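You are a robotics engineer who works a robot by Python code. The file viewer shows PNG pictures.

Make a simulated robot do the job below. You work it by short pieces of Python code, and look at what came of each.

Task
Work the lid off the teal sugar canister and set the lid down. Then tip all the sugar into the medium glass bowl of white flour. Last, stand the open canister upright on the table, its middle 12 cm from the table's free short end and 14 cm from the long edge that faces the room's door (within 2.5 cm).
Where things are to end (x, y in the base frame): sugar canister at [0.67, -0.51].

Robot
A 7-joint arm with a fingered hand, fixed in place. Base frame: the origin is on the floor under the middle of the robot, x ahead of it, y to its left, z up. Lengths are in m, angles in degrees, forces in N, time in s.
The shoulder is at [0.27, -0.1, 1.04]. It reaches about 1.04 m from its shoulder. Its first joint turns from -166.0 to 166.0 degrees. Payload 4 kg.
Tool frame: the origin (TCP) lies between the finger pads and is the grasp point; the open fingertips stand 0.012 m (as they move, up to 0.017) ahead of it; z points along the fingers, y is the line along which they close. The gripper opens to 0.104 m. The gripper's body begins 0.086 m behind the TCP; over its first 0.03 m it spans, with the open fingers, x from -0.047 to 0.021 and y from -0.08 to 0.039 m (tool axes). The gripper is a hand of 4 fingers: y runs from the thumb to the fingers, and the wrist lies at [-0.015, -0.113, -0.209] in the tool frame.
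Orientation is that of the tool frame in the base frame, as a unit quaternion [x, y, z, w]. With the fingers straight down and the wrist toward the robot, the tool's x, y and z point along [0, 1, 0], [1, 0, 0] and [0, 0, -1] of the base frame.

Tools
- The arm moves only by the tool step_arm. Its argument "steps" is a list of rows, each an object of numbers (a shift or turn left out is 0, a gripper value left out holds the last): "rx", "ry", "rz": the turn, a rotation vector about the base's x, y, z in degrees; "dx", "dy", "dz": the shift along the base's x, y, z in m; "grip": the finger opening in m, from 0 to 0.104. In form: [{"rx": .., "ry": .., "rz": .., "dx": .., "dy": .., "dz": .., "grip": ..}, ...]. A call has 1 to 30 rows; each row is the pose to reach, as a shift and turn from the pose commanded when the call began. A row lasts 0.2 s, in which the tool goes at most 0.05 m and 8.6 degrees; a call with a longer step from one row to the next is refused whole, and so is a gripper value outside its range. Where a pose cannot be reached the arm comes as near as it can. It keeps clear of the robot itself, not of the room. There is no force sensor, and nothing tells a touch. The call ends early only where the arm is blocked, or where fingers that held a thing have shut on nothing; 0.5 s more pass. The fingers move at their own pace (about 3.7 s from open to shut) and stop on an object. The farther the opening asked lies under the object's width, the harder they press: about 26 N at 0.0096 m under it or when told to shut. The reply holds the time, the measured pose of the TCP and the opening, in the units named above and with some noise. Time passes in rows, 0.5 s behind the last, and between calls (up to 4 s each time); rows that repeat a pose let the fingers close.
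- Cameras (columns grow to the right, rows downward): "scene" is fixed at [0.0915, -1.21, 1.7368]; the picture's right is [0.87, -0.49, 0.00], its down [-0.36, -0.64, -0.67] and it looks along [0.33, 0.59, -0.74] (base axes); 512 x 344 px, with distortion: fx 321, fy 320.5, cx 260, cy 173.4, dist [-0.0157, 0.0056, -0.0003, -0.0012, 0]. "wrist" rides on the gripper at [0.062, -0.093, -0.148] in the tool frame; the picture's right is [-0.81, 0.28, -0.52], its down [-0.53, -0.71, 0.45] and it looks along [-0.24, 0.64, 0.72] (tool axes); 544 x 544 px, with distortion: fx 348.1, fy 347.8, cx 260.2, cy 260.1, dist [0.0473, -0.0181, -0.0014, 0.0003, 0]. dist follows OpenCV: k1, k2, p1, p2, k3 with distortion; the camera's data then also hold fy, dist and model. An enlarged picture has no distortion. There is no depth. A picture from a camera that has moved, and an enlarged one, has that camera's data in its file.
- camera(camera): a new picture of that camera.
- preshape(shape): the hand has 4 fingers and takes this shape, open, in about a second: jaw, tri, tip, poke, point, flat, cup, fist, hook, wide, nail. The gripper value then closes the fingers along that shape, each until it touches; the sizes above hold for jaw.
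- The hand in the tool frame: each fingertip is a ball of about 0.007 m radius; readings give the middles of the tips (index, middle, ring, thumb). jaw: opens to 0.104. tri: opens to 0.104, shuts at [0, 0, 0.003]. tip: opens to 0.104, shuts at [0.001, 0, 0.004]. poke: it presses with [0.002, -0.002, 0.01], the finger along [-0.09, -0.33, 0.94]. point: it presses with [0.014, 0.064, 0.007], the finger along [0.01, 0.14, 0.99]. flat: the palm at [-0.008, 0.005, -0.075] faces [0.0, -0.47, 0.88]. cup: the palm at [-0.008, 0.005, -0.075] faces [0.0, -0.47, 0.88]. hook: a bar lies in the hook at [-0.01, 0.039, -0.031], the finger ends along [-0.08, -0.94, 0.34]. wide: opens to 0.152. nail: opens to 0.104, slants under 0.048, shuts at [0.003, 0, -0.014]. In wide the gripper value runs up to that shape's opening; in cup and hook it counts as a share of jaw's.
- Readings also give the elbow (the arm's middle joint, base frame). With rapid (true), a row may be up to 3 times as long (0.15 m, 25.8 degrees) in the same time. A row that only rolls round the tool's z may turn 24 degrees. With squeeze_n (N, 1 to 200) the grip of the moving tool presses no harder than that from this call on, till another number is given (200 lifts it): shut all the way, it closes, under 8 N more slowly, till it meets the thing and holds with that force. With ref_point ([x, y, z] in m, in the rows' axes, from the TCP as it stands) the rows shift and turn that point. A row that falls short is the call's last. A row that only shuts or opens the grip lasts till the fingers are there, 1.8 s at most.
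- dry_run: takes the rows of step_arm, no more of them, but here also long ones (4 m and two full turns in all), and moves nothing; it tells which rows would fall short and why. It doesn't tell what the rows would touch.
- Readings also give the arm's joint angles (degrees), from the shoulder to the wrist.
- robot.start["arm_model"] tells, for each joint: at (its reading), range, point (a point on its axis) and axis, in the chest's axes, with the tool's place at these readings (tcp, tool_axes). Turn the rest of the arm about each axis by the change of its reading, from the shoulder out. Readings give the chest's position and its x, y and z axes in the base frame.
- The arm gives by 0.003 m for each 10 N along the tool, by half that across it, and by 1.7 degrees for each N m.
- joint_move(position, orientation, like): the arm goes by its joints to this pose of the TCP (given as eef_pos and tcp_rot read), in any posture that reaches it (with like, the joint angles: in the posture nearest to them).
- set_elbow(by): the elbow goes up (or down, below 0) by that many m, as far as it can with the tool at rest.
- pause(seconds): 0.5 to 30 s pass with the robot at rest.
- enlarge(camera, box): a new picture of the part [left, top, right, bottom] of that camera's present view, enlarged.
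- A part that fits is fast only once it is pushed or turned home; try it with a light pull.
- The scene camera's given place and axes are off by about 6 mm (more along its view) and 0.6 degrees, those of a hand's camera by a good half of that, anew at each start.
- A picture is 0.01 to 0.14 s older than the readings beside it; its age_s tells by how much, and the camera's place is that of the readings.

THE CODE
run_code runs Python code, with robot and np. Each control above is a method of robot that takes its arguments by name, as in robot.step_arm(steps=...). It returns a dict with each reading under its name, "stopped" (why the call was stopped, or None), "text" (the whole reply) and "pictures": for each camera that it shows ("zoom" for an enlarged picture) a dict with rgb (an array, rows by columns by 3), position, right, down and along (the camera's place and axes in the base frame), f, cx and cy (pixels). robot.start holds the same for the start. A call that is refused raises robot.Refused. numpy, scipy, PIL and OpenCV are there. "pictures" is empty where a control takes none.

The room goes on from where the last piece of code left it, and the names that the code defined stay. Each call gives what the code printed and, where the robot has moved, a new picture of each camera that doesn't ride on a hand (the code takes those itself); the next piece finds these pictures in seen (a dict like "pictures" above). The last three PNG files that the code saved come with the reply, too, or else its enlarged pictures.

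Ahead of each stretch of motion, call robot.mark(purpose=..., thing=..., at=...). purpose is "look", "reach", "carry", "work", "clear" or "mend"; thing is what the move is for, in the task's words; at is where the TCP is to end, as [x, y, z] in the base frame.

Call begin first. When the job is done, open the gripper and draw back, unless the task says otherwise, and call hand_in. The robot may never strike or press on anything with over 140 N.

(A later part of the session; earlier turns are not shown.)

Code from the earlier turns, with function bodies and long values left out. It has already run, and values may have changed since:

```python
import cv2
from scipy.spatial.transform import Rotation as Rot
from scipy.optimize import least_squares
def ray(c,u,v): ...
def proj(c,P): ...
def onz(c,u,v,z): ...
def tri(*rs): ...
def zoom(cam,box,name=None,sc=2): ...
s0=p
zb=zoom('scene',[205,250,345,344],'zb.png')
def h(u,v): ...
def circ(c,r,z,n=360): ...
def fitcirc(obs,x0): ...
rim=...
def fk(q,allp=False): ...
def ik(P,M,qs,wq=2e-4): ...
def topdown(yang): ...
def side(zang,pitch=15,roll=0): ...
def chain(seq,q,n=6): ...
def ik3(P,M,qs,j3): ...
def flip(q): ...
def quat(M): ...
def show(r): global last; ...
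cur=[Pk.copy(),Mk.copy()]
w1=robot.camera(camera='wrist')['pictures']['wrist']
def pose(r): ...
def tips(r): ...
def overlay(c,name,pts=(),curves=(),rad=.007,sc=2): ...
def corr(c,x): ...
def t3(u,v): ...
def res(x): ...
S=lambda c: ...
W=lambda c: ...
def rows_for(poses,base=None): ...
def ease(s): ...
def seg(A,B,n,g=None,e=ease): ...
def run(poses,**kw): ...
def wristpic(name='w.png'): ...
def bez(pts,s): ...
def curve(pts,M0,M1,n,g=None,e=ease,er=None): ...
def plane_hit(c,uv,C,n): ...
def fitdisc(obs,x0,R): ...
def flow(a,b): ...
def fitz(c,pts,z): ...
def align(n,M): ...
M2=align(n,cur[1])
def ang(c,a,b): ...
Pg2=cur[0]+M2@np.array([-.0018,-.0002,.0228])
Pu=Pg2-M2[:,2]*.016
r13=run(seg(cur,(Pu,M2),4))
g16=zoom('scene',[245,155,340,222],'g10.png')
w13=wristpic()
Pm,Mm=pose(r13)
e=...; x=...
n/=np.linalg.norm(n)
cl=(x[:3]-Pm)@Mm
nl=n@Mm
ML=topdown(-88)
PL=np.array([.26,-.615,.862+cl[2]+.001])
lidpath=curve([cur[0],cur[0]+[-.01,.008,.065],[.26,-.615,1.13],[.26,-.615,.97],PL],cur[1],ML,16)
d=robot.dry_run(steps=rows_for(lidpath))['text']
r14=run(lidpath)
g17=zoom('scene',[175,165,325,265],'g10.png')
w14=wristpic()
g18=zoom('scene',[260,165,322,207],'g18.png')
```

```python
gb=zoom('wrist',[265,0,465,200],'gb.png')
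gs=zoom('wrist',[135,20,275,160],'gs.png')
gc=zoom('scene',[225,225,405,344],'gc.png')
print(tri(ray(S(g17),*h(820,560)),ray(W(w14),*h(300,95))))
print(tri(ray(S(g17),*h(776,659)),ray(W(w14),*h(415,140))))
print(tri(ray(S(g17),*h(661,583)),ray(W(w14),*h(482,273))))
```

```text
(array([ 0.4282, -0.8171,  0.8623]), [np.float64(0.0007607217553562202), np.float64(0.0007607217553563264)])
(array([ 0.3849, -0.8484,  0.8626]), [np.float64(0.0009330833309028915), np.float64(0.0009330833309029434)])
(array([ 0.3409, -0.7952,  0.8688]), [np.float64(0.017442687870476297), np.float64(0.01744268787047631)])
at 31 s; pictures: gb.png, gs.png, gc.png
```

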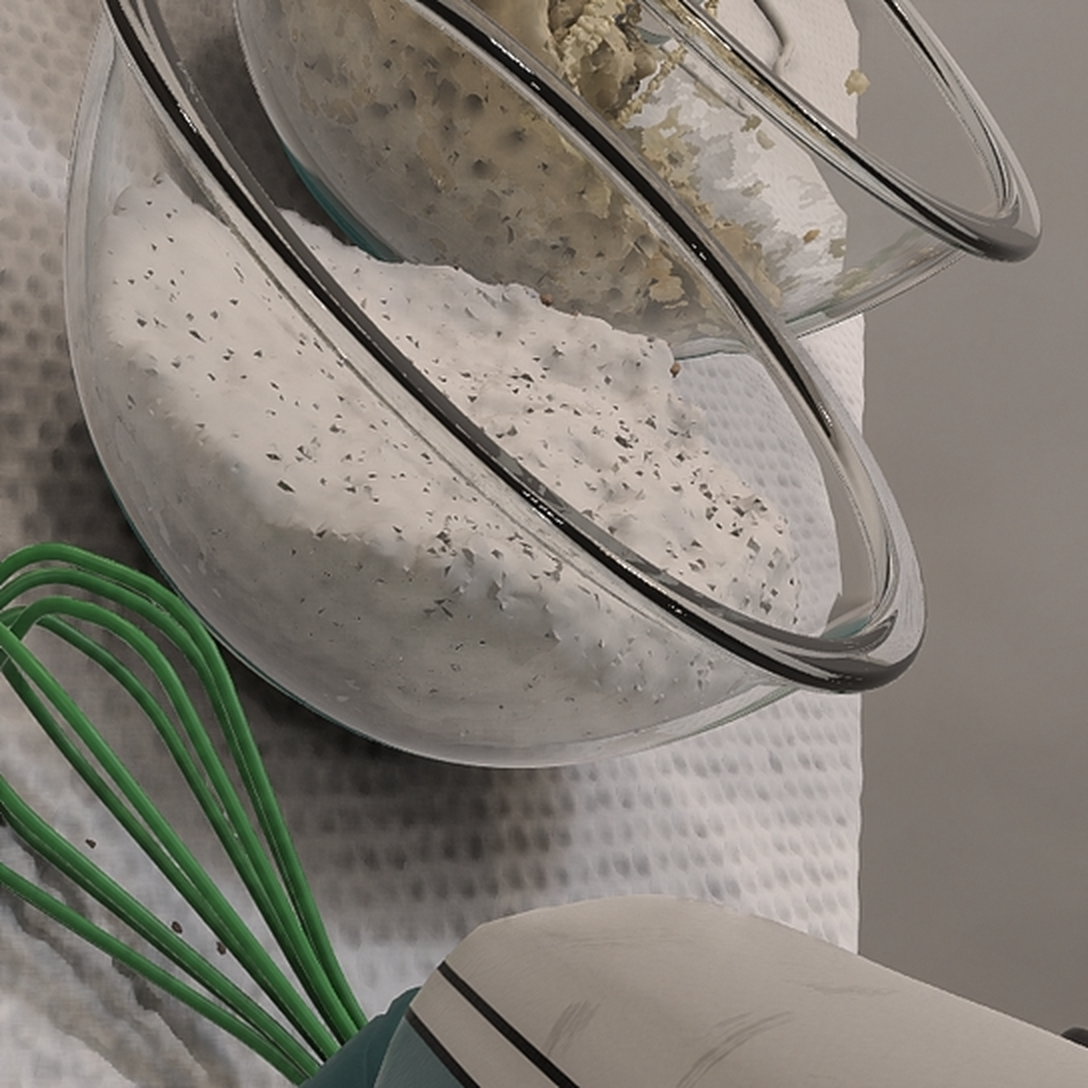

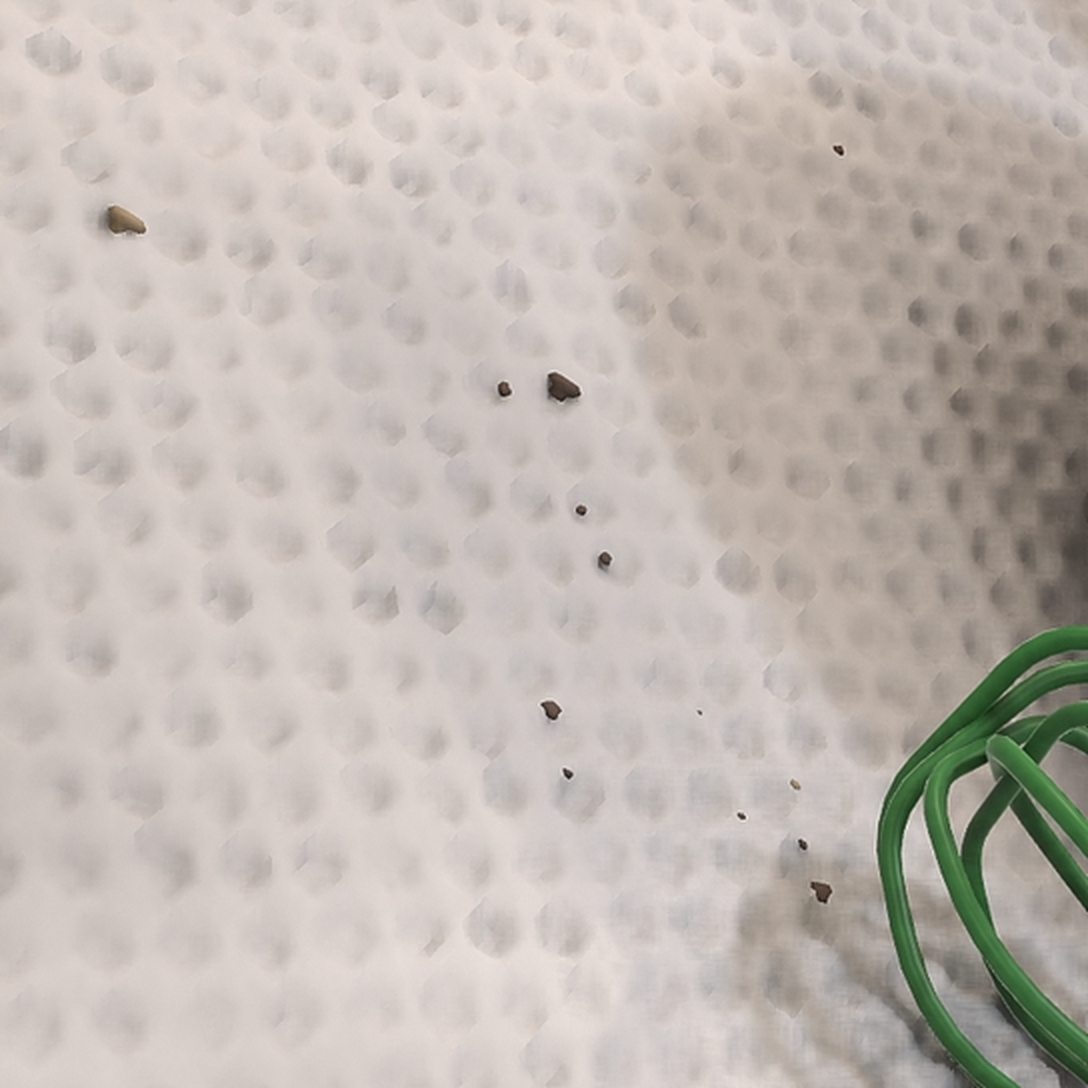

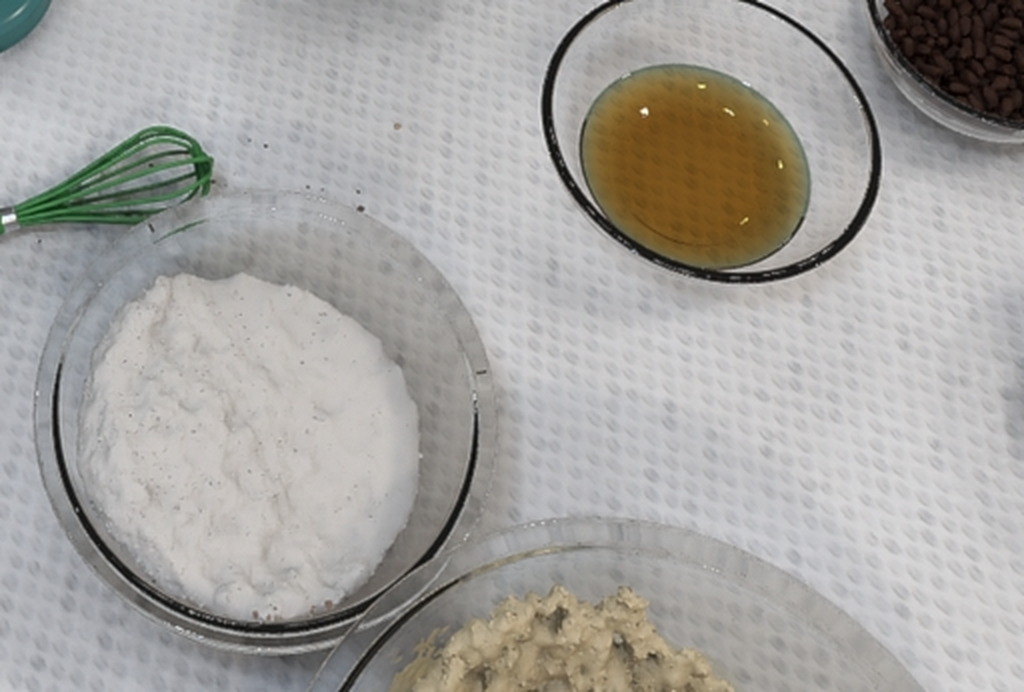

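```python
def fitpix(obs,x0):
    def f(x):
        out=[]
        for c,pts in obs:
            C=proj(c,circ(x[:2],x[3],x[2],4000))
            dist=np.linalg.norm(np.array(c['position'])-x[:3])
            for u,v in pts: out.append(np.linalg.norm(C-h(u,v),axis=1).min()/c['f']*dist)
        return np.array(out)
    r=least_squares(f,x0,diff_step=1e-4);return r.x,np.abs(r.fun).max()
wr=[(105,10),(170,125),(270,255),(400,395),(550,535),(700,640),(830,692),(905,668),(926,615),(890,490),(800,335),(700,210),(580,95)]
xb,e=fitpix([(S(zb),rim),(W(gb),wr)],[.27,-.94,.95,.1]);print(xb,e)
xbig,e=fitpix([(S(gc),[(310,688),(360,620),(440,555),(520,524),(600,516),(720,538),(820,595),(910,680)]),(W(gb),[(660,20),(760,105),(860,185),(960,250),(1020,260),(1040,220),(1000,120),(930,20)])],[.33,-1.15,.98,.14]);print(xbig,e)
print('crumbs on flour',tri(ray(S(gc),*h(328,604)),ray(W(gb),*h(546,300))),tri(ray(S(gc),*h(256,613)),ray(W(gb),*h(675,370))))
xo,e=fitpix([(S(gc),[(545,100),(570,30),(590,215),(660,265),(750,280),(840,250),(878,160),(840,60)]),(W(w1),[(412,400),(430,350),(480,333),(540,352),(425,470),(480,527),(560,557)])],[.55,-.92,.92,.08]);print('oil',xo,e)
overlay(W(gb),'gb.png',[],[circ(xb[:2],xb[3],xb[2]),circ(xbig[:2],xbig[3],xbig[2])])
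zcn=zoom('scene',[280,115,370,175],'zcn.png')
for nm,uv in (('corner',(947,392)),('left corner',(447,581)),('long edge',(1535,968)),('long edge',(1170,610))):print(nm,onz(S(s0),*t3(*uv),.861))
```

```text
[ 0.2736 -0.9373  0.9402  0.1024] 0.0036639333270795525
[ 0.2903 -1.179   0.9646  0.1456] 0.0057531061199085146
crumbs on flour (array([ 0.2586, -1.0161,  0.915 ]), [np.float64(0.0006298863655653528), np.float64(0.0006298863655654232)]) (array([ 0.2282, -1.0068,  0.9245]), [np.float64(0.000981366180509856), np.float64(0.0009813661805097955)])
oil [ 0.5448 -0.9178  0.9211  0.0829] 0.0021185064380395894
corner [ 0.8055 -0.3944  0.861 ]
left corner [ 0.0954 -0.3948  0.861 ]
long edge [ 0.8013 -1.2777  0.861 ]
long edge [ 0.8033 -0.8325  0.861 ]
at 31 s; pictures: gb.png, zcn.png
```

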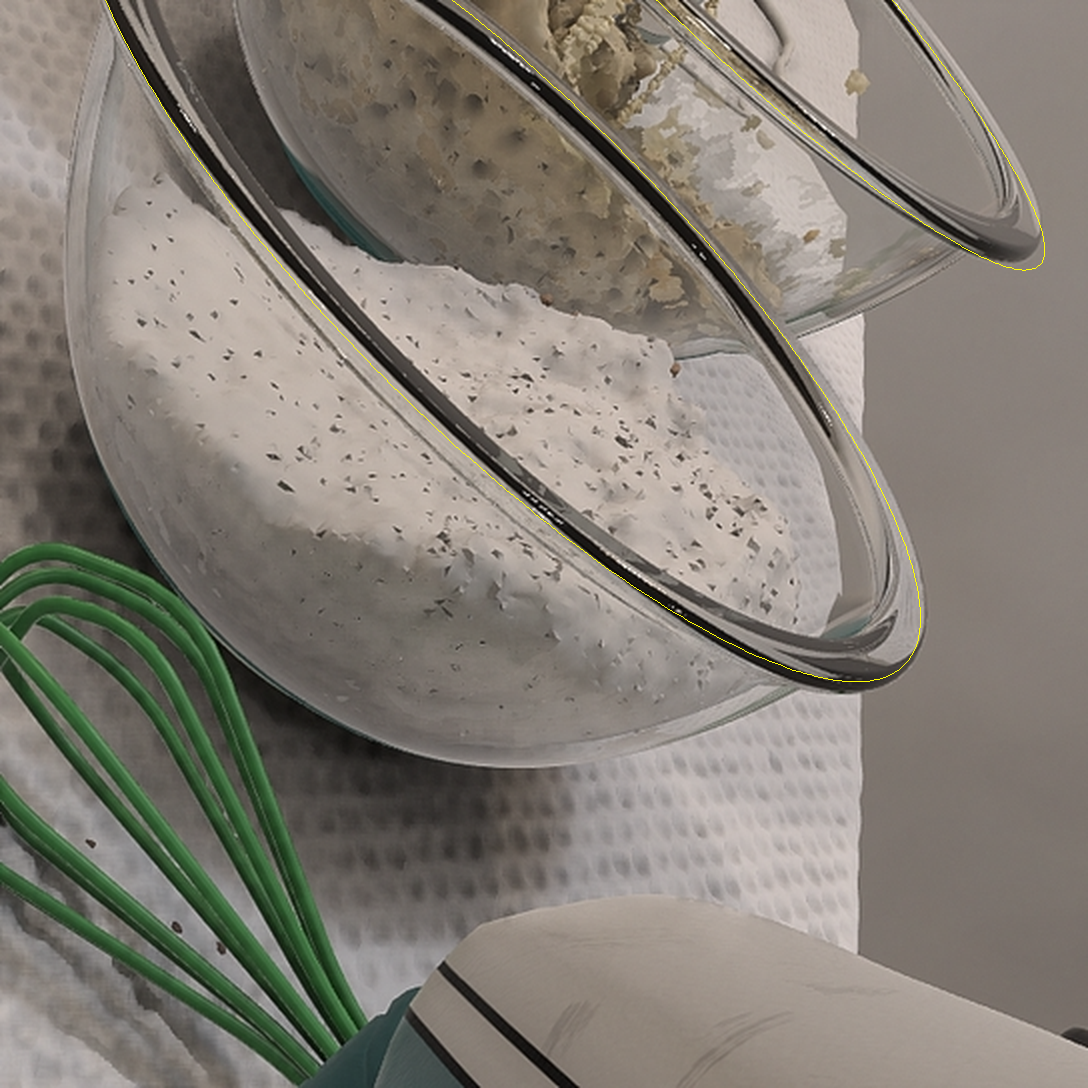

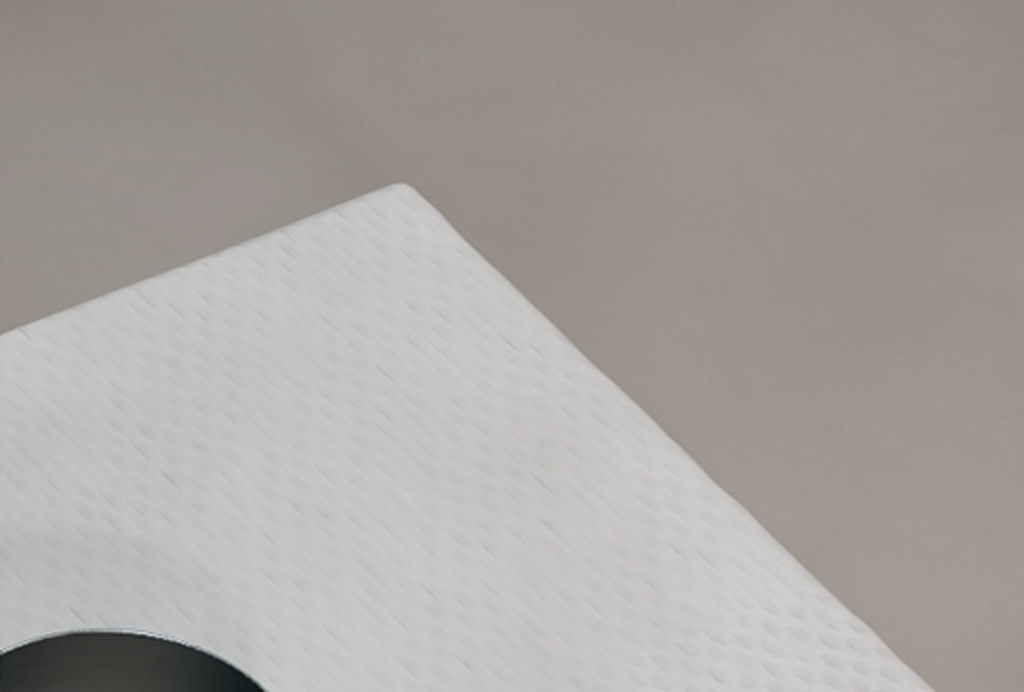

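```python
CAN=np.array([.4835,-.686]);TZ=.862;HC=.136;RC=.0525;PITCH=10;GH=.070;ZC=.014
BOWL=np.array([.273,-.938])
def u2(a):return np.array([np.cos(np.radians(a)),np.sin(np.radians(a)),0])
UP=np.array([0,0,1.])
def pourpose(lip,psi,phi,th):
    zang=psi+90-phi;d=u2(psi);Rk=Rot.from_rotvec(np.cross(UP,d)*np.radians(th)).as_matrix()
    M=Rk@side(zang,PITCH)
    off=u2(zang)*ZC+UP*(GH-HC)-d*RC
    return np.array(lip)+Rk@off,M
qnow=np.array(r14['joint angles'])
for zang in (-40,-50,-60,-70):
    for back,upz in ((0,0),(.085,.03)):
        q,e=ik3(np.r_[CAN,TZ+GH+upz]+u2(zang)*(ZC-back),side(zang,PITCH),np.array([65,42,0,131,24,-71,78.]),20);print(zang,back,q.round(),round(e,3))
for psi in (-130,-150,-170):
  for phi in (-37,-20,0):
    zang=psi+90-phi
    P,M=pourpose(np.r_[BOWL,1.10]-u2(psi)*.05,psi,phi,0)
    q,e=ik3(P,M,np.array([65,42,0,100,44,-41,60.]),20);print('psi',psi,'phi',phi,'zang',zang);qa=q.copy();tot=np.zeros(7)
    for th in range(0,136,9):
        P,M=pourpose(np.r_[BOWL,np.interp(th,[0,45,90,135],[1.10,1.06,.985,.97])]-u2(psi)*.03,psi,phi,th)
        q2,e=ik(P,M,q);tot+=abs(q2-q);q=q2
        if th%45==0:print('   ',th,q.round(),round(e,3))
    print('    total',tot.round())
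zarm=zoom('scene',[130,90,270,240],'zarm.png')
```

```text
-40 0 [ 87.  45.  20. 131.   6. -78.  69.] 0.0
-40 0.085 [ 95.  38.  20. 143.  -0. -81.  72.] 0.0
-50 0 [ 82.  45.  20. 130.  22. -81.  68.] 0.0
-50 0.085 [ 86.  38.  20. 144.  19. -86.  72.] 0.0
-60 0 [ 76.  46.  20. 127.  36. -84.  67.] 0.0
-60 0.085 [ 77.  38.  20. 142.  37. -88.  73.] 0.0
-70 0 [ 72.  47.  20. 123.  50. -86.  66.] 0.0
-70 0.085 [ 69.  39.  20. 138.  54. -89.  73.] 0.0
psi -130 phi -37 zang -3
    0 [113.  53.  19.  80. -86. -53. 129.] 0.0
    45 [114.  52.  22.  85. -88. -57. 171.] 0.0
    90 [142.  92.  89.  99. -90.  -0. 172.] 0.683
    135 [134. 110. 117.  77. -47.  34. 156.] 0.0
    total [ 38.  67. 100.  44.  49. 100. 114.]
psi -130 phi -20 zang -20
    0 [112.  47.  20.  94. -58. -44. 108.] 0.0
    45 [115.  44.  25.  94. -83. -37. 171.] 0.0
    90 [139.  93.  99.  84. -52.  36. 132.] 0.0
    135 [133.  97. 106.  65. -31.  51. 151.] 0.0
    total [ 37.  57.  87.  44.  94.  97. 135.]
psi -130 phi 0 zang -40
    0 [107.  43.  20. 103. -17. -44.  81.] 0.0
    45 [127.  44.  50.  98. -20.  -2. 105.] 0.0
    90 [131.  60.  63.  78.  -4.  37. 114.] 0.0
    135 [120.  76.  64.  39.  10.  78. 137.] 0.0
    total [ 38.  40.  44.  68.  37. 124.  57.]
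psi -150 phi -37 zang -23
    0 [109.  48.  20.  91. -51. -41. 105.] 0.0
    45 [117.  51.  34.  94. -55. -39. 143.] 0.0
    90 [129.  66.  57.  93. -61. -31. 172.] 0.0
    135 [138.  93.  90.  89. -47.  -7. 172.] 0.0
    total [30. 46. 70. 11. 29. 34. 70.]
psi -150 phi -20 zang -40
    0 [105.  45.  20.  98. -15. -41.  79.] 0.0
    45 [120.  48.  45.  98. -18. -22. 109.] 0.0
    90 [134.  68.  70.  93. -15.  -3. 124.] 0.0
    135 [138.  83.  84.  82.   0.  15. 138.] 0.0
    total [35. 39. 64. 20. 24. 57. 60.]
psi -150 phi 0 zang -60
    0 [ 97.  44.  20. 100.  22. -50.  58.] 0.0
    45 [104.  38.  28.  97.  43. -15.  70.] 0.0
    90 [108.  42.  24.  86.  55.  23.  89.] 0.0
    135 [115.  55.  26.  66.  60.  57. 118.] 0.0
    total [ 19.  24.  15.  36.  40. 109.  61.]
psi -170 phi -37 zang -43
    0 [102.  47.  20.  93.  -8. -39.  74.] 0.0
    45 [113.  54.  41.  94. -10. -39. 104.] 0.0
    90 [124.  69.  61.  94. -16. -41. 130.] 0.0
    135 [132.  84.  80.  93. -17. -37. 153.] 0.0
    total [32. 37. 60.  2. 12.  6. 80.]
psi -170 phi -20 zang -60
    0 [ 96.  47.  20.  94.  24. -48.  55.] 0.0
    45 [107.  48.  39.  94.  27. -35.  82.] 0.0
    90 [125.  63.  64.  93.  18. -27. 107.] 0.0
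    135 [136.  84.  87.  90.  17. -17. 122.] 0.0
    total [42. 37. 67.  4. 16. 32. 68.]
psi -170 phi 0 zang -80
    0 [ 88.  49.  20.  88.  51. -61.  40.] 0.0
    45 [ 99.  45.  35.  86.  73. -39.  49.] 0.0
    90 [117.  51.  51.  85.  96. -16.  48.] 0.0
    135 [135.  81.  89.  80. 122. -22.  23.] 0.0
    total [49. 40. 70.  8. 72. 52. 43.]
at 31 s; pictures: zarm.png
```

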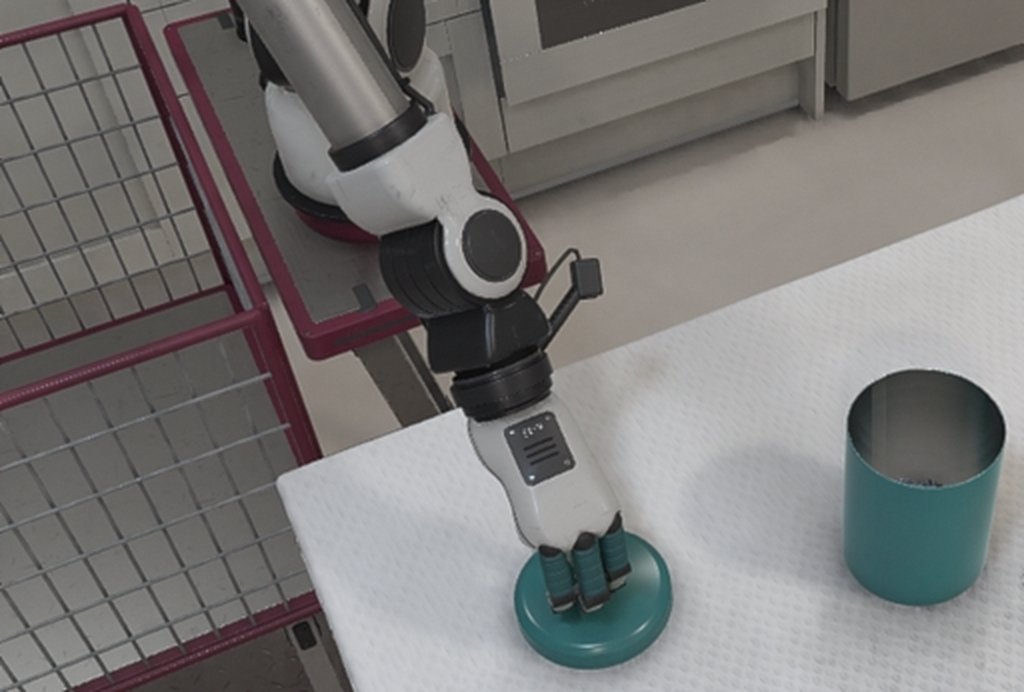

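```python
ZA=-50;MG=side(ZA,PITCH);PG=np.r_[CAN,TZ+GH]+u2(ZA)*ZC
Pn=PG-u2(ZA)*.010
app=curve([cur[0],cur[0]+[0,0,.09],[.33,-.60,1.02],Pn-u2(ZA)*.14+UP*.03,Pn-u2(ZA)*.07,Pn],cur[1],MG,26,.152,er=lambda s:ease(np.clip((s-.08)/.68,0,1)))
hp=np.array([[x_,y_,z_] for x_ in(-.04,.02) for y_,z_ in((.094,-.008),(.073,-.008),(.075,-.04),(.04,-.08),(.02,-.065),(-.01,-.08))]+[[0,-.092,-.008],[0,-.072,-.006],[0,-.055,-.04],[0,-.04,-.07]])
q=qnow.copy()
for i,(P,M,g) in enumerate(app):
    H=P+hp@M.T;q,e=ik(P,M,q)
    dc=np.hypot(np.maximum(np.linalg.norm(H[:,:2]-CAN,axis=1)-RC,0),np.maximum(H[:,2]-.998,0)).min()
    print(i,P.round(3),'can',round(dc,3),'minz',round(H[:,2].min(),3),q.round(),round(e,3),fk(q,True)[2][[3,5]].round(2).tolist())
print(robot.dry_run(steps=rows_for(app))['text'])
```

```text
0 [ 0.26  -0.615  0.901] can 0.148 minz 0.907 [128.  26.  40. 131.  51. -14. -62.] 0.0 [[0.16, -0.29, 1.41], [0.24, -0.5, 1.11]]
1 [ 0.26  -0.615  0.906] can 0.148 minz 0.912 [127.  25.  39. 131.  52. -13. -63.] 0.0 [[0.16, -0.28, 1.41], [0.24, -0.5, 1.12]]
2 [ 0.261 -0.615  0.915] can 0.148 minz 0.92 [127.  24.  39. 131.  53. -12. -63.] 0.0 [[0.17, -0.27, 1.42], [0.24, -0.5, 1.12]]
3 [ 0.263 -0.614  0.925] can 0.148 minz 0.93 [130.  23.  42. 131.  52. -11. -60.] 0.0 [[0.17, -0.26, 1.42], [0.24, -0.5, 1.13]]
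4 [ 0.266 -0.614  0.937] can 0.148 minz 0.939 [136.  23.  48. 132.  49. -11. -56.] 0.0 [[0.15, -0.25, 1.42], [0.23, -0.49, 1.14]]
5 [ 0.271 -0.613  0.948] can 0.146 minz 0.949 [144.  24.  56. 133.  46. -13. -50.] 0.0 [[0.13, -0.24, 1.42], [0.23, -0.48, 1.14]]
6 [ 0.278 -0.611  0.959] can 0.144 minz 0.958 [151.  27.  64. 134.  43. -16. -45.] 0.0 [[0.11, -0.23, 1.41], [0.23, -0.47, 1.15]]
7 [ 0.288 -0.609  0.969] can 0.141 minz 0.964 [157.  31.  72. 136.  41. -21. -39.] 0.0 [[0.07, -0.23, 1.4], [0.23, -0.46, 1.14]]
8 [ 0.3   -0.608  0.976] can 0.136 minz 0.969 [160.  36.  78. 139.  38. -27. -33.] 0.0 [[0.04, -0.23, 1.38], [0.23, -0.45, 1.14]]
9 [ 0.313 -0.606  0.98 ] can 0.13 minz 0.972 [161.  42.  82. 141.  35. -35. -27.] 0.0 [[0.01, -0.23, 1.35], [0.24, -0.43, 1.13]]
10 [ 0.328 -0.605  0.982] can 0.124 minz 0.972 [159.  49.  83. 144.  31. -44. -20.] 0.0 [[-0.02, -0.25, 1.32], [0.25, -0.42, 1.11]]
11 [ 0.344 -0.604  0.98 ] can 0.116 minz 0.968 [156.  55.  83. 146.  26. -53. -14.] 0.0 [[-0.03, -0.28, 1.28], [0.26, -0.41, 1.09]]
12 [ 0.36  -0.605  0.977] can 0.107 minz 0.96 [151.  57.  80. 147.  21. -60.  -4.] 0.065 [[-0.03, -0.31, 1.27], [0.28, -0.41, 1.07]]
13 [ 0.376 -0.608  0.971] can 0.097 minz 0.95 [145.  57.  74. 147.  15. -68.   7.] 0.118 [[-0.0, -0.34, 1.26], [0.3, -0.41, 1.05]]
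14 [ 0.392 -0.612  0.965] can 0.087 minz 0.939 [138.  60.  70. 147.  12. -77.  15.] 0.109 [[0.02, -0.38, 1.24], [0.32, -0.4, 1.02]]
15 [ 0.407 -0.619  0.958] can 0.074 minz 0.928 [133.  64.  68. 147.   9. -86.  19.] 0.036 [[0.03, -0.41, 1.21], [0.35, -0.4, 1.0]]
16 [ 0.421 -0.626  0.952] can 0.062 minz 0.918 [130.  68.  67. 146.   7. -92.  21.] 0.0 [[0.04, -0.43, 1.18], [0.36, -0.4, 0.99]]
17 [ 0.433 -0.635  0.946] can 0.05 minz 0.91 [126.  71.  66. 143.   6. -96.  23.] 0.0 [[0.06, -0.45, 1.16], [0.38, -0.4, 0.97]]
18 [ 0.445 -0.645  0.941] can 0.041 minz 0.903 [124.  73.  66. 141.   5. -97.  23.] 0.0 [[0.07, -0.46, 1.15], [0.4, -0.41, 0.96]]
19 [ 0.455 -0.654  0.937] can 0.033 minz 0.899 [122.  74.  65. 139.   5. -97.  23.] 0.0 [[0.08, -0.47, 1.14], [0.41, -0.42, 0.96]]
20 [ 0.464 -0.664  0.935] can 0.027 minz 0.897 [121.  75.  65. 137.   5. -96.  23.] 0.0 [[0.09, -0.47, 1.14], [0.42, -0.43, 0.96]]
21 [ 0.472 -0.672  0.933] can 0.023 minz 0.895 [120.  75.  66. 135.   5. -96.  23.] 0.0 [[0.09, -0.48, 1.13], [0.42, -0.44, 0.95]]
22 [ 0.478 -0.679  0.932] can 0.02 minz 0.894 [119.  75.  66. 134.   6. -95.  23.] 0.0 [[0.1, -0.48, 1.13], [0.43, -0.45, 0.95]]
23 [ 0.482 -0.685  0.932] can 0.013 minz 0.894 [119.  76.  66. 133.   6. -95.  23.] 0.0 [[0.1, -0.48, 1.13], [0.44, -0.45, 0.95]]
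24 [ 0.485 -0.688  0.932] can 0.009 minz 0.894 [118.  76.  66. 132.   6. -94.  22.] 0.0 [[0.1, -0.48, 1.13], [0.44, -0.46, 0.95]]
25 [ 0.486 -0.689  0.932] can 0.007 minz 0.894 [118.  76.  66. 132.   6. -94.  22.] 0.0 [[0.11, -0.48, 1.13], [0.44, -0.46, 0.95]]
would fall short: row 13, 14, 15, 16, 17, 18 (row 13: joint 4 at its end (1 is at the shoulder); short by 0.012 m and 6.0 degrees; another posture of the arm reaches the last pose)
fingertips at the last pose, as now bent (base frame): [[0.477, -0.703, 0.937], [0.476, -0.699, 0.921], [0.476, -0.691, 0.905], [0.499, -0.682, 0.931]]
at 31 s; pictures: scene
```

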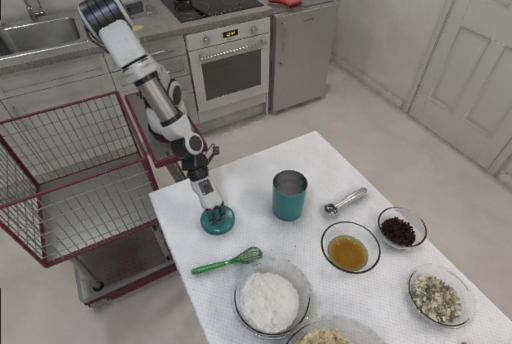

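```python
Pup=cur[0]+np.array([.01,-.005,.075]);Mup=cur[1]
qup,e=ik(Pup,Mup,qnow)
Ppre=PG-u2(ZA)*.075+UP*.03;Mpre=side(ZA,PITCH+4)
qpre,e=ik3(Ppre,Mpre,np.array([75,38,0,141,20,-85,75.]),12);print(qup.round(),qpre.round(),e)
for s in np.linspace(0,1,13):
    P,M=fk(qup+(qpre-qup)*s);H=P+hp@M.T
    dc=np.hypot(np.maximum(np.linalg.norm(H[:,:2]-CAN,axis=1)-RC,0),np.maximum(H[:,2]-.998,0)).min()
    print(P.round(3),round(dc,3),round(H[:,2].min(),3))
```

```text
[ 145.   24.   62.  127.   97.  -18. -107.] [ 78.  34.  12. 143.  21. -78.  74.] 1.70455612803351e-09
[ 0.27  -0.62   0.974] 0.139 0.98
[ 0.271 -0.614  0.951] 0.148 0.956
[ 0.272 -0.611  0.933] 0.152 0.937
[ 0.273 -0.612  0.918] 0.153 0.924
[ 0.276 -0.617  0.908] 0.15 0.91
[ 0.281 -0.624  0.902] 0.146 0.899
[ 0.291 -0.633  0.901] 0.129 0.892
[ 0.305 -0.643  0.904] 0.105 0.89
[ 0.325 -0.651  0.911] 0.08 0.894
[ 0.349 -0.656  0.921] 0.057 0.905
[ 0.378 -0.656  0.933] 0.038 0.919
[ 0.41  -0.651  0.947] 0.032 0.922
[ 0.444 -0.639  0.962] 0.045 0.925
at 31 s; pictures: none, as the robot has not moved
```

```python
def sim(poses,q):
    out=[]
    for P,M,g in poses:
        q,e=ik(P,M,q);out.append(np.r_[q,e])
    return np.array(out)
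print('check',sim(lidpath,np.array(r13['joint angles']))[-1].round(),r14['joint angles'])
for Pup,Mup in (([.31,-.635,1.02],side(-15,50)),([.33,-.645,1.02],side(-25,40)),([.31,-.635,1.03],side(-5,55))):
    Pup=np.array(Pup)
    rise=curve([cur[0],cur[0]+[0,0,.08],Pup],cur[1],Mup,12,.152,er=lambda s:ease(np.clip((s-.1)/.9,0,1)))
    Q=sim(rise,qnow);qup=Q[-1,:7];print(Pup,qup.round())
    for s in np.linspace(0,1,9):
        P,M=fk(qup+(qpre-qup)*s);H=P+hp@M.T
        dc=np.hypot(np.maximum(np.linalg.norm(H[:,:2]-CAN,axis=1)-RC,0),np.maximum(H[:,2]-.998,0)).min()
        print('   ',P.round(3),round(dc,3),round(H[:,2].min(),3))
```

```text
check [123.  25.  34. 131.  43. -13. -54.   0.] [129.1, 26.1, 40.7, 131.1, 49.6, -14.8, -61.4]
[ 0.31  -0.635  1.02 ] [163.  38.  80. 130.  56. -10. -43.]
    [ 0.31  -0.635  1.02 ] 0.138 1.0
    [ 0.324 -0.638  0.969] 0.124 0.942
    [ 0.335 -0.64   0.929] 0.105 0.9
    [ 0.344 -0.642  0.902] 0.088 0.874
    [ 0.353 -0.645  0.889] 0.071 0.863
    [ 0.367 -0.649  0.89 ] 0.055 0.865
    [ 0.386 -0.652  0.904] 0.04 0.877
    [ 0.412 -0.649  0.928] 0.034 0.897
    [ 0.444 -0.639  0.962] 0.045 0.925
[ 0.33  -0.645  1.02 ] [162.  52.  87. 134.  42. -30. -24.]
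    [ 0.33  -0.645  1.02 ] 0.117 0.995
    [ 0.355 -0.645  0.965] 0.09 0.932
    [ 0.372 -0.642  0.921] 0.075 0.885
    [ 0.383 -0.639  0.892] 0.066 0.856
    [ 0.391 -0.638  0.877] 0.058 0.844
    [ 0.398 -0.639  0.878] 0.051 0.846
    [ 0.409 -0.642  0.894] 0.044 0.862
    [ 0.424 -0.643  0.923] 0.04 0.889
    [ 0.444 -0.639  0.962] 0.045 0.925
[ 0.31  -0.635  1.03 ] [150.  22.  57. 125.  71.  14. -59.]
    [ 0.31  -0.635  1.03 ] 0.127 1.014
    [ 0.312 -0.633  0.981] 0.128 0.955
    [ 0.313 -0.635  0.943] 0.13 0.915
    [ 0.315 -0.639  0.916] 0.113 0.892
    [ 0.321 -0.647  0.903] 0.094 0.883
    [ 0.337 -0.655  0.902] 0.07 0.885
    [ 0.363 -0.659  0.914] 0.046 0.893
    [ 0.4   -0.655  0.935] 0.03 0.907
    [ 0.444 -0.639  0.962] 0.045 0.925
at 31 s; pictures: none, as the robot has not moved
```

```python
LID=np.array([.26,-.619])
def clear(P,M):
    H=P+hp@M.T
    dc=np.hypot(np.maximum(np.linalg.norm(H[:,:2]-CAN,axis=1)-RC,0),np.maximum(H[:,2]-.998,0)).min()
    dl=np.hypot(np.maximum(np.linalg.norm(H[:,:2]-LID,axis=1)-.055,0),np.maximum(H[:,2]-.908,0)).min()
    return dc,dl,H[:,2].min()-TZ
out=[]
for Pup in ([.28,-.63,1.0],[.29,-.65,1.01],[.26,-.64,1.01]):
  for za_,pt in ((2,90),(2,80),(-8,80),(10,80),(2,70)):
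    Mup=side(za_,pt)
    rise=curve([cur[0],cur[0]+[0,0,.07],Pup],cur[1],Mup,6,.152)
    qup=sim(rise,qnow)[-1,:7]
    for upz,pp,j3 in ((.05,16,15),(.05,16,25)):
        Ppre=PG-u2(ZA)*.078+UP*upz;qpre,e=ik3(Ppre,side(ZA,pp),np.array([75,38,0,141,20,-85,75.]),j3)
        F=[fk(qup+(qpre-qup)*s) for s in np.linspace(0,1,15)]
        C=np.array([clear(*f) for f in F]).min(0)
        print(Pup,za_,pt,upz,j3,qup.round(),C.round(3),round(min(f[0][2] for f in F),3))
```

```text
[0.28, -0.63, 1.0] 2 90 0.05 15 [ 141.   19.   58.  124.  115.  -17. -123.] [0.035 0.029 0.051] 0.924
[0.28, -0.63, 1.0] 2 90 0.05 25 [ 141.   19.   58.  124.  115.  -17. -123.] [0.035 0.031 0.053] 0.926
[0.28, -0.63, 1.0] 2 80 0.05 15 [112.  13.  17. 124.  49.  12. -50.] [0.033 0.035 0.072] 0.941
[0.28, -0.63, 1.0] 2 80 0.05 25 [112.  13.  17. 124.  49.  12. -50.] [0.033 0.035 0.07 ] 0.939
[0.28, -0.63, 1.0] -8 80 0.05 15 [ 89.  11.  -4. 125.  47.   8. -37.] [0.033 0.039 0.075] 0.947
[0.28, -0.63, 1.0] -8 80 0.05 25 [ 89.  11.  -4. 125.  47.   8. -37.] [0.034 0.036 0.069] 0.941
[0.28, -0.63, 1.0] 10 80 0.05 15 [121.  15.  26. 122.  47.  16. -57.] [0.032 0.033 0.068] 0.935
[0.28, -0.63, 1.0] 10 80 0.05 25 [121.  15.  26. 122.  47.  16. -57.] [0.033 0.035 0.067] 0.935
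[0.28, -0.63, 1.0] 2 70 0.05 15 [135.  18.  40. 123.  56.  15. -57.] [0.034 0.015 0.055] 0.926
[0.28, -0.63, 1.0] 2 70 0.05 25 [135.  18.  40. 123.  56.  15. -57.] [0.034 0.018 0.057] 0.928
[0.29, -0.65, 1.01] 2 90 0.05 15 [ 140.   22.   60.  120.  116.  -21. -124.] [0.033 0.032 0.053] 0.927
[0.29, -0.65, 1.01] 2 90 0.05 25 [ 140.   22.   60.  120.  116.  -21. -124.] [0.033 0.034 0.055] 0.93
[0.29, -0.65, 1.01] 2 80 0.05 15 [103.  14.  10. 120.  44.  14. -43.] [0.029 0.046 0.076] 0.946
[0.29, -0.65, 1.01] 2 80 0.05 25 [103.  14.  10. 120.  44.  14. -43.] [0.03  0.047 0.073] 0.943
[0.29, -0.65, 1.01] -8 80 0.05 15 [ 142.   22.   60.  121.  115.  -17. -111.] [0.033 0.023 0.053] 0.923
[0.29, -0.65, 1.01] -8 80 0.05 25 [ 142.   22.   60.  121.  115.  -17. -111.] [0.034 0.025 0.056] 0.926
[0.29, -0.65, 1.01] 10 80 0.05 15 [114.  16.  20. 118.  43.  18. -51.] [0.029 0.045 0.072] 0.94
[0.29, -0.65, 1.01] 10 80 0.05 25 [114.  16.  20. 118.  43.  18. -51.] [0.029 0.047 0.071] 0.939
[0.29, -0.65, 1.01] 2 70 0.05 15 [127.  18.  33. 120.  52.  16. -51.] [0.03  0.028 0.06 ] 0.933
[0.29, -0.65, 1.01] 2 70 0.05 25 [127.  18.  33. 120.  52.  16. -51.] [0.03  0.031 0.062] 0.934
[0.26, -0.64, 1.01] 2 90 0.05 15 [ 147.   22.   64.  121.  117.  -20. -128.] [0.033 0.023 0.05 ] 0.923
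[0.26, -0.64, 1.01] 2 90 0.05 25 [ 147.   22.   64.  121.  117.  -20. -128.] [0.034 0.025 0.053] 0.926
[0.26, -0.64, 1.01] 2 80 0.05 15 [112.  13.  15. 121.  46.  15. -48.] [0.03  0.04  0.075] 0.943
[0.26, -0.64, 1.01] 2 80 0.05 25 [112.  13.  15. 121.  46.  15. -48.] [0.031 0.04  0.072] 0.941
[0.26, -0.64, 1.01] -8 80 0.05 15 [ 150.   23.   65.  123.  116.  -17. -116.] [0.034 0.02  0.05 ] 0.918
[0.26, -0.64, 1.01] -8 80 0.05 25 [ 150.   23.   65.  123.  116.  -17. -116.] [0.034 0.023 0.053] 0.922
[0.26, -0.64, 1.01] 10 80 0.05 15 [121.  15.  24. 119.  45.  19. -56.] [0.03  0.038 0.07 ] 0.937
[0.26, -0.64, 1.01] 10 80 0.05 25 [121.  15.  24. 119.  45.  19. -56.] [0.03 0.04 0.07] 0.937
[0.26, -0.64, 1.01] 2 70 0.05 15 [133.  18.  35. 120.  53.  18. -54.] [0.031 0.022 0.057] 0.93
[0.26, -0.64, 1.01] 2 70 0.05 25 [133.  18.  35. 120.  53.  18. -54.] [0.031 0.025 0.059] 0.931
at 31 s; pictures: none, as the robot has not moved
```

```python
Pup=np.array([.28,-.635,1.015]);Mup=side(2,80)
rise=[(cur[0],cur[1],.038)]+curve([cur[0],cur[0]+[0,0,.07],Pup],cur[1],Mup,8,.152)
d=robot.dry_run(steps=rows_for(rise))['text'];print(d);assert 'every row' in d
robot.mark(purpose='clear',thing='lid of the sugar canister',at=Pup.tolist())
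r15=run(rise)
w15=wristpic('w15.png')
qup=np.array(r15['joint angles'])
Ppre=PG-u2(ZA)*.078+UP*.05;Mpre=side(ZA,16)
qpre,e=ik3(Ppre,Mpre,np.array([75,38,0,141,20,-85,75.]),12)
F=[fk(qup+(qpre-qup)*s) for s in np.linspace(0,1,15)];C=np.array([clear(*f) for f in F]).min(0);print(qpre.round(),C)
assert C.min()>.024
robot.mark(purpose='reach',thing='sugar canister',at=PG.tolist())
r16=robot.joint_move(position=Ppre.tolist(),orientation=quat(Mpre),like=qpre.tolist());show(r16)
cur[0],cur[1]=Ppre,Mpre
w16=wristpic();g19=zoom('scene',[190,120,340,240],'g10.png')
```

```text
every row is in reach
fingertips at the last pose, as now bent (base frame): [[0.287, -0.65, 1.012], [0.27, -0.649, 1.01], [0.253, -0.645, 1.01], [0.28, -0.62, 1.012]]
{'stopped': None, 'time_s': 34.1, 'eef_pos': [0.2795, -0.6337, 1.0169], 'tcp_rot': [0.996, 0.016, 0.086, -0.003], 'width': 0.1518, 'shape': 'wide', 'fingertips': [[0.0055, 0.0815, -0.0141], [-0.0109, 0.0826, -0.013], [-0.028, 0.0834, -0.0167], [-0.0004, -0.0838, -0.0157]], 'joint angles': [102.4, 11.2, 6.9, 121.8, 46.3, 15.7, -46.1]}
[ 78.  30.  12. 143.  22. -72.  72.] [0.0309 0.0421 0.0784]
{'stopped': None, 'time_s': 37.0, 'eef_pos': [0.4425, -0.6361, 0.9812], 'tcp_rot': [0.725, -0.338, 0.544, 0.254], 'width': 0.1518, 'shape': 'wide', 'fingertips': [[0.0055, 0.0815, -0.0141], [-0.0109, 0.0826, -0.013], [-0.028, 0.0834, -0.0167], [-0.0004, -0.0838, -0.0157]], 'joint angles': [76.9, 28.7, 10.5, 143.5, 22.4, -71.4, 72.2]}
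at 37 s; pictures: scene, w15.png, w.png, g10.png
```

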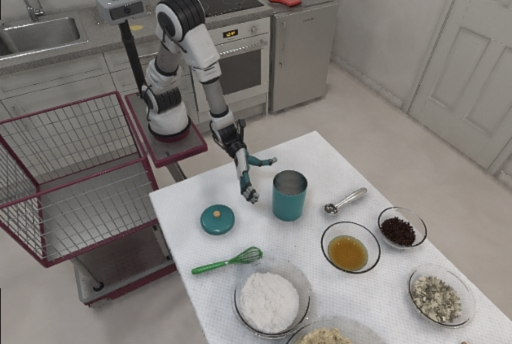

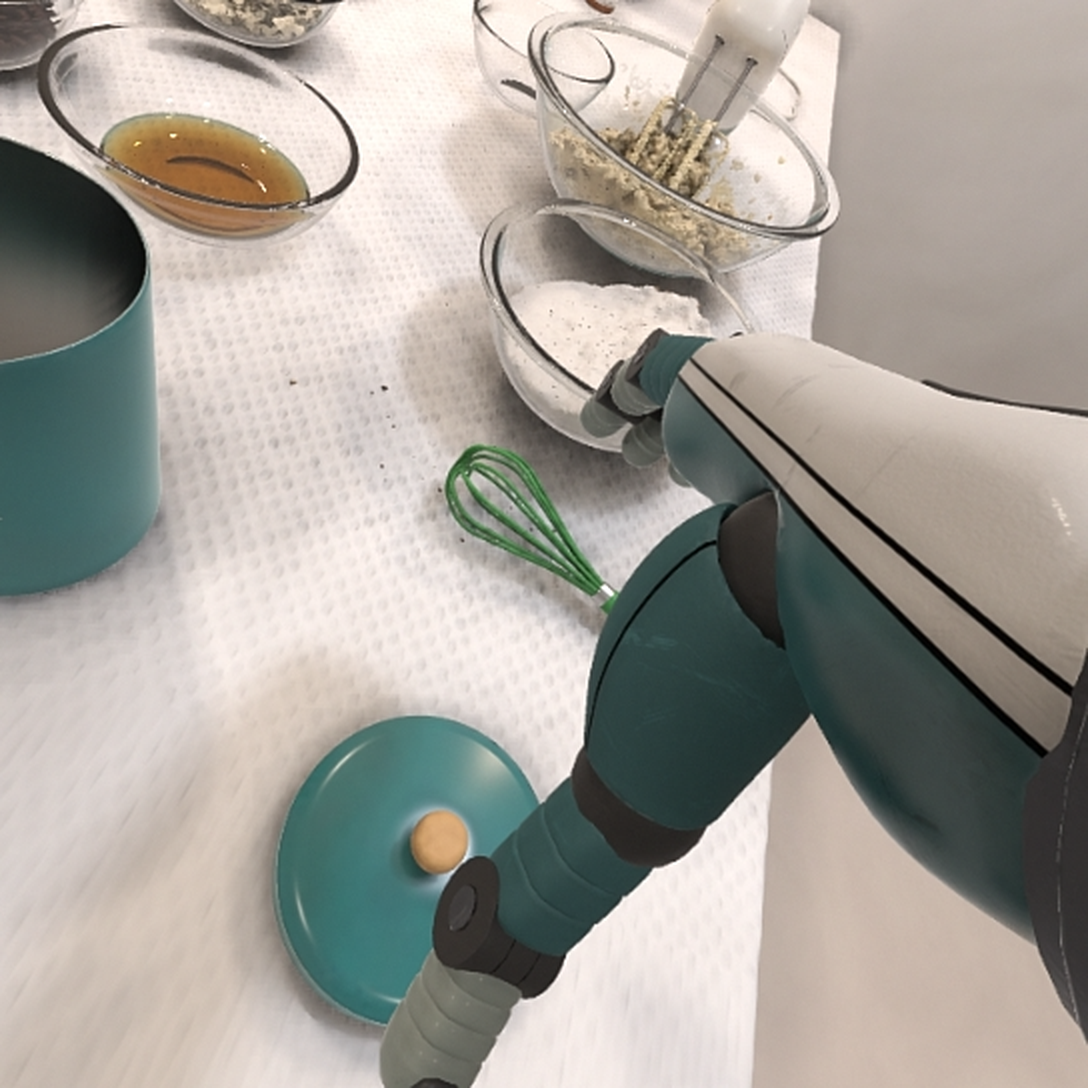

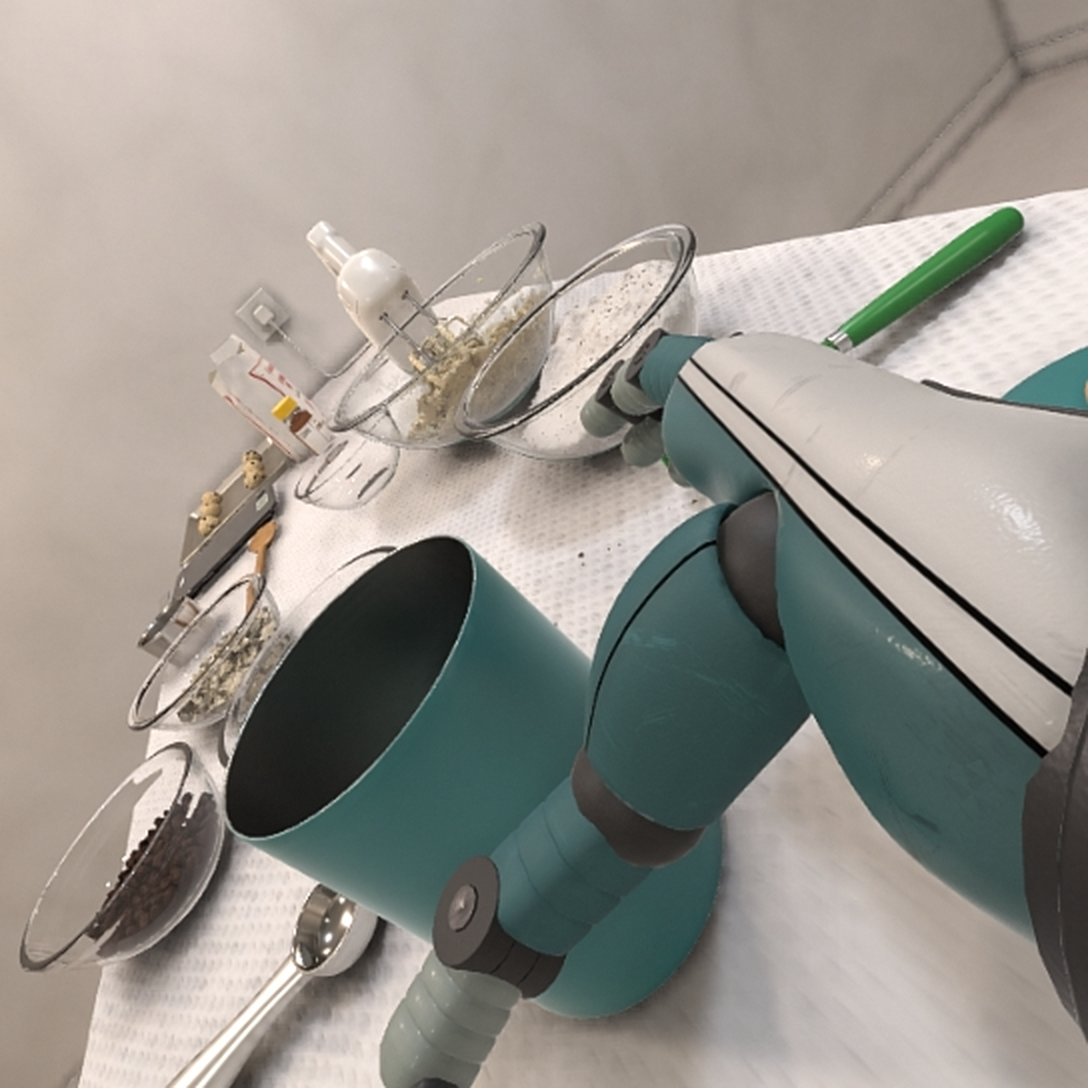

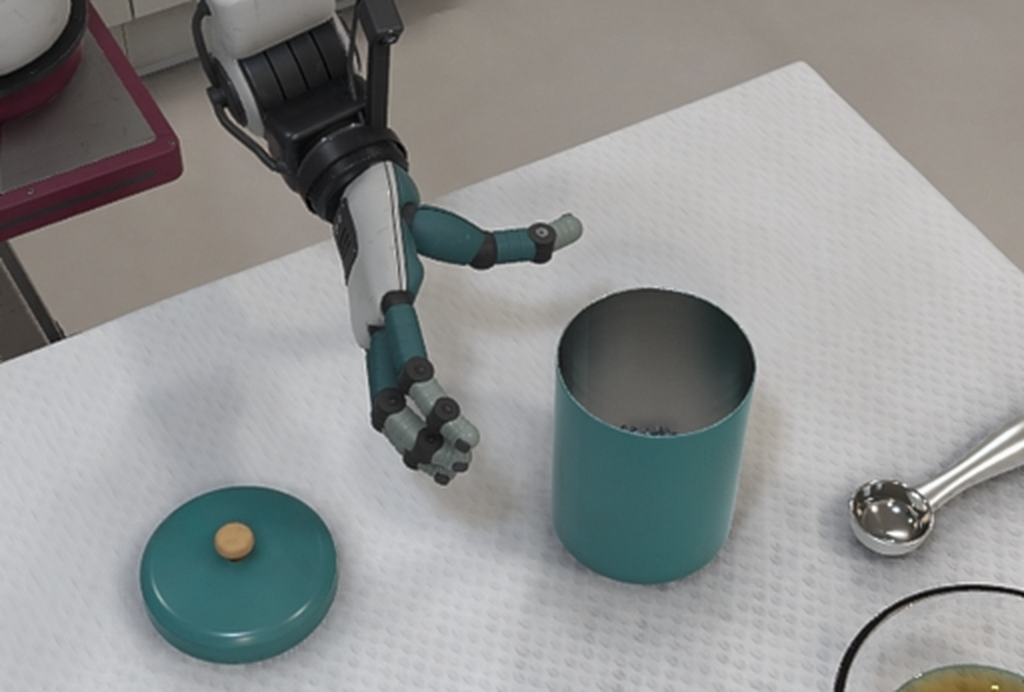

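```python
rimw=[(226,795),(236,745),(275,670),(335,598),(395,552),(445,536),(472,560),(470,610),(435,690),(370,770),(305,822),(255,838)]
rims=[(212,290),(235,195),(310,120),(400,87),(490,78),(600,97),(700,152),(770,240),(784,310),(750,410),(670,477),(520,508),(400,492),(290,432),(228,355)]
print(fitpix([(W(w16),rimw),(S(g18),rims)],[.4835,-.686,.998,.0522]))
xr,e=fitz(W(w16),rimw,.998);print(xr,e)
assert np.linalg.norm(xr[:2]-CAN)<.006
CAN=(CAN+xr[:2])/2
PG=np.r_[CAN,TZ+GH]+u2(ZA)*.012
app=curve([cur[0],PG-u2(ZA)*.04+UP*.005,PG],cur[1],MG,10,None)
app=[(P,M,.152 if i<7 else .134) for i,(P,M,g) in enumerate(app)]
d=robot.dry_run(steps=rows_for(app))['text'];print(d);assert 'every row' in d
robot.mark(purpose='reach',thing='sugar canister',at=PG.tolist())
r17=run(app)
w17=wristpic();g20=zoom('scene',[235,150,340,225],'g10.png')
```

```text
(array([ 0.4843, -0.6834,  0.9943,  0.0526]), np.float64(0.001862845033371809))
[ 0.4815 -0.6743  0.0495] 0.0011138140629364315
Traceback (most recent call last):
  File "code35", line 6, in <module>
    assert np.linalg.norm(xr[:2]-CAN)<.006
           ^^^^^^^^^^^^^^^^^^^^^^^^^^^^^^^
AssertionError
at 37 s; pictures: none, as the robot has not moved
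```

```python
def fitring(obs,x0,R,tilt=False):
    a=np.linspace(0,2*np.pi,3000)
    def ring(x):
        n=np.array([x[3],x[4],1.]) if tilt else UP;n=n/np.linalg.norm(n)
        e1=np.cross([0,1,0],n);e1/=np.linalg.norm(e1);e2=np.cross(n,e1)
        return x[:3]+R*(np.outer(np.cos(a),e1)+np.outer(np.sin(a),e2))
    def f(x):
        out=[];C3=ring(x)
        for c,pts in obs:
            C=proj(c,C3);dist=np.linalg.norm(np.array(c['position'])-x[:3]);ctr=C.astype('float32')
            for u,v in pts: out.append(cv2.pointPolygonTest(ctr,h(u,v),False)*np.linalg.norm(C-h(u,v),axis=1).min()/c['f']*dist)
        return np.array(out)
    r=least_squares(lambda y:f(y-1),np.array(x0)+1,diff_step=1e-4);return r.x-1,np.abs(r.fun).max()
print(fitring([(W(w16),rimw)],[.4835,-.686,.996],.0522))
print(fitring([(S(g18),rims)],[.4835,-.686,.996],.0522))
overlay(W(w16),'w.png',tips(r16),[circ(CAN,.0522,.998),circ(CAN,.0522,.864),circ(BOWL,.102,.941)])
overlay(S(g19),'g10.png',tips(r16),[circ(CAN,.0522,.998),circ(CAN,.0522,.864)])
```

```text
(array([ 0.4842, -0.6857,  0.9929]), np.float64(0.0007339773582254041))
(array([ 0.479 , -0.6908,  1.0053]), np.float64(0.0004689636936196261))
at 37 s; pictures: w.png, g10.png
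```

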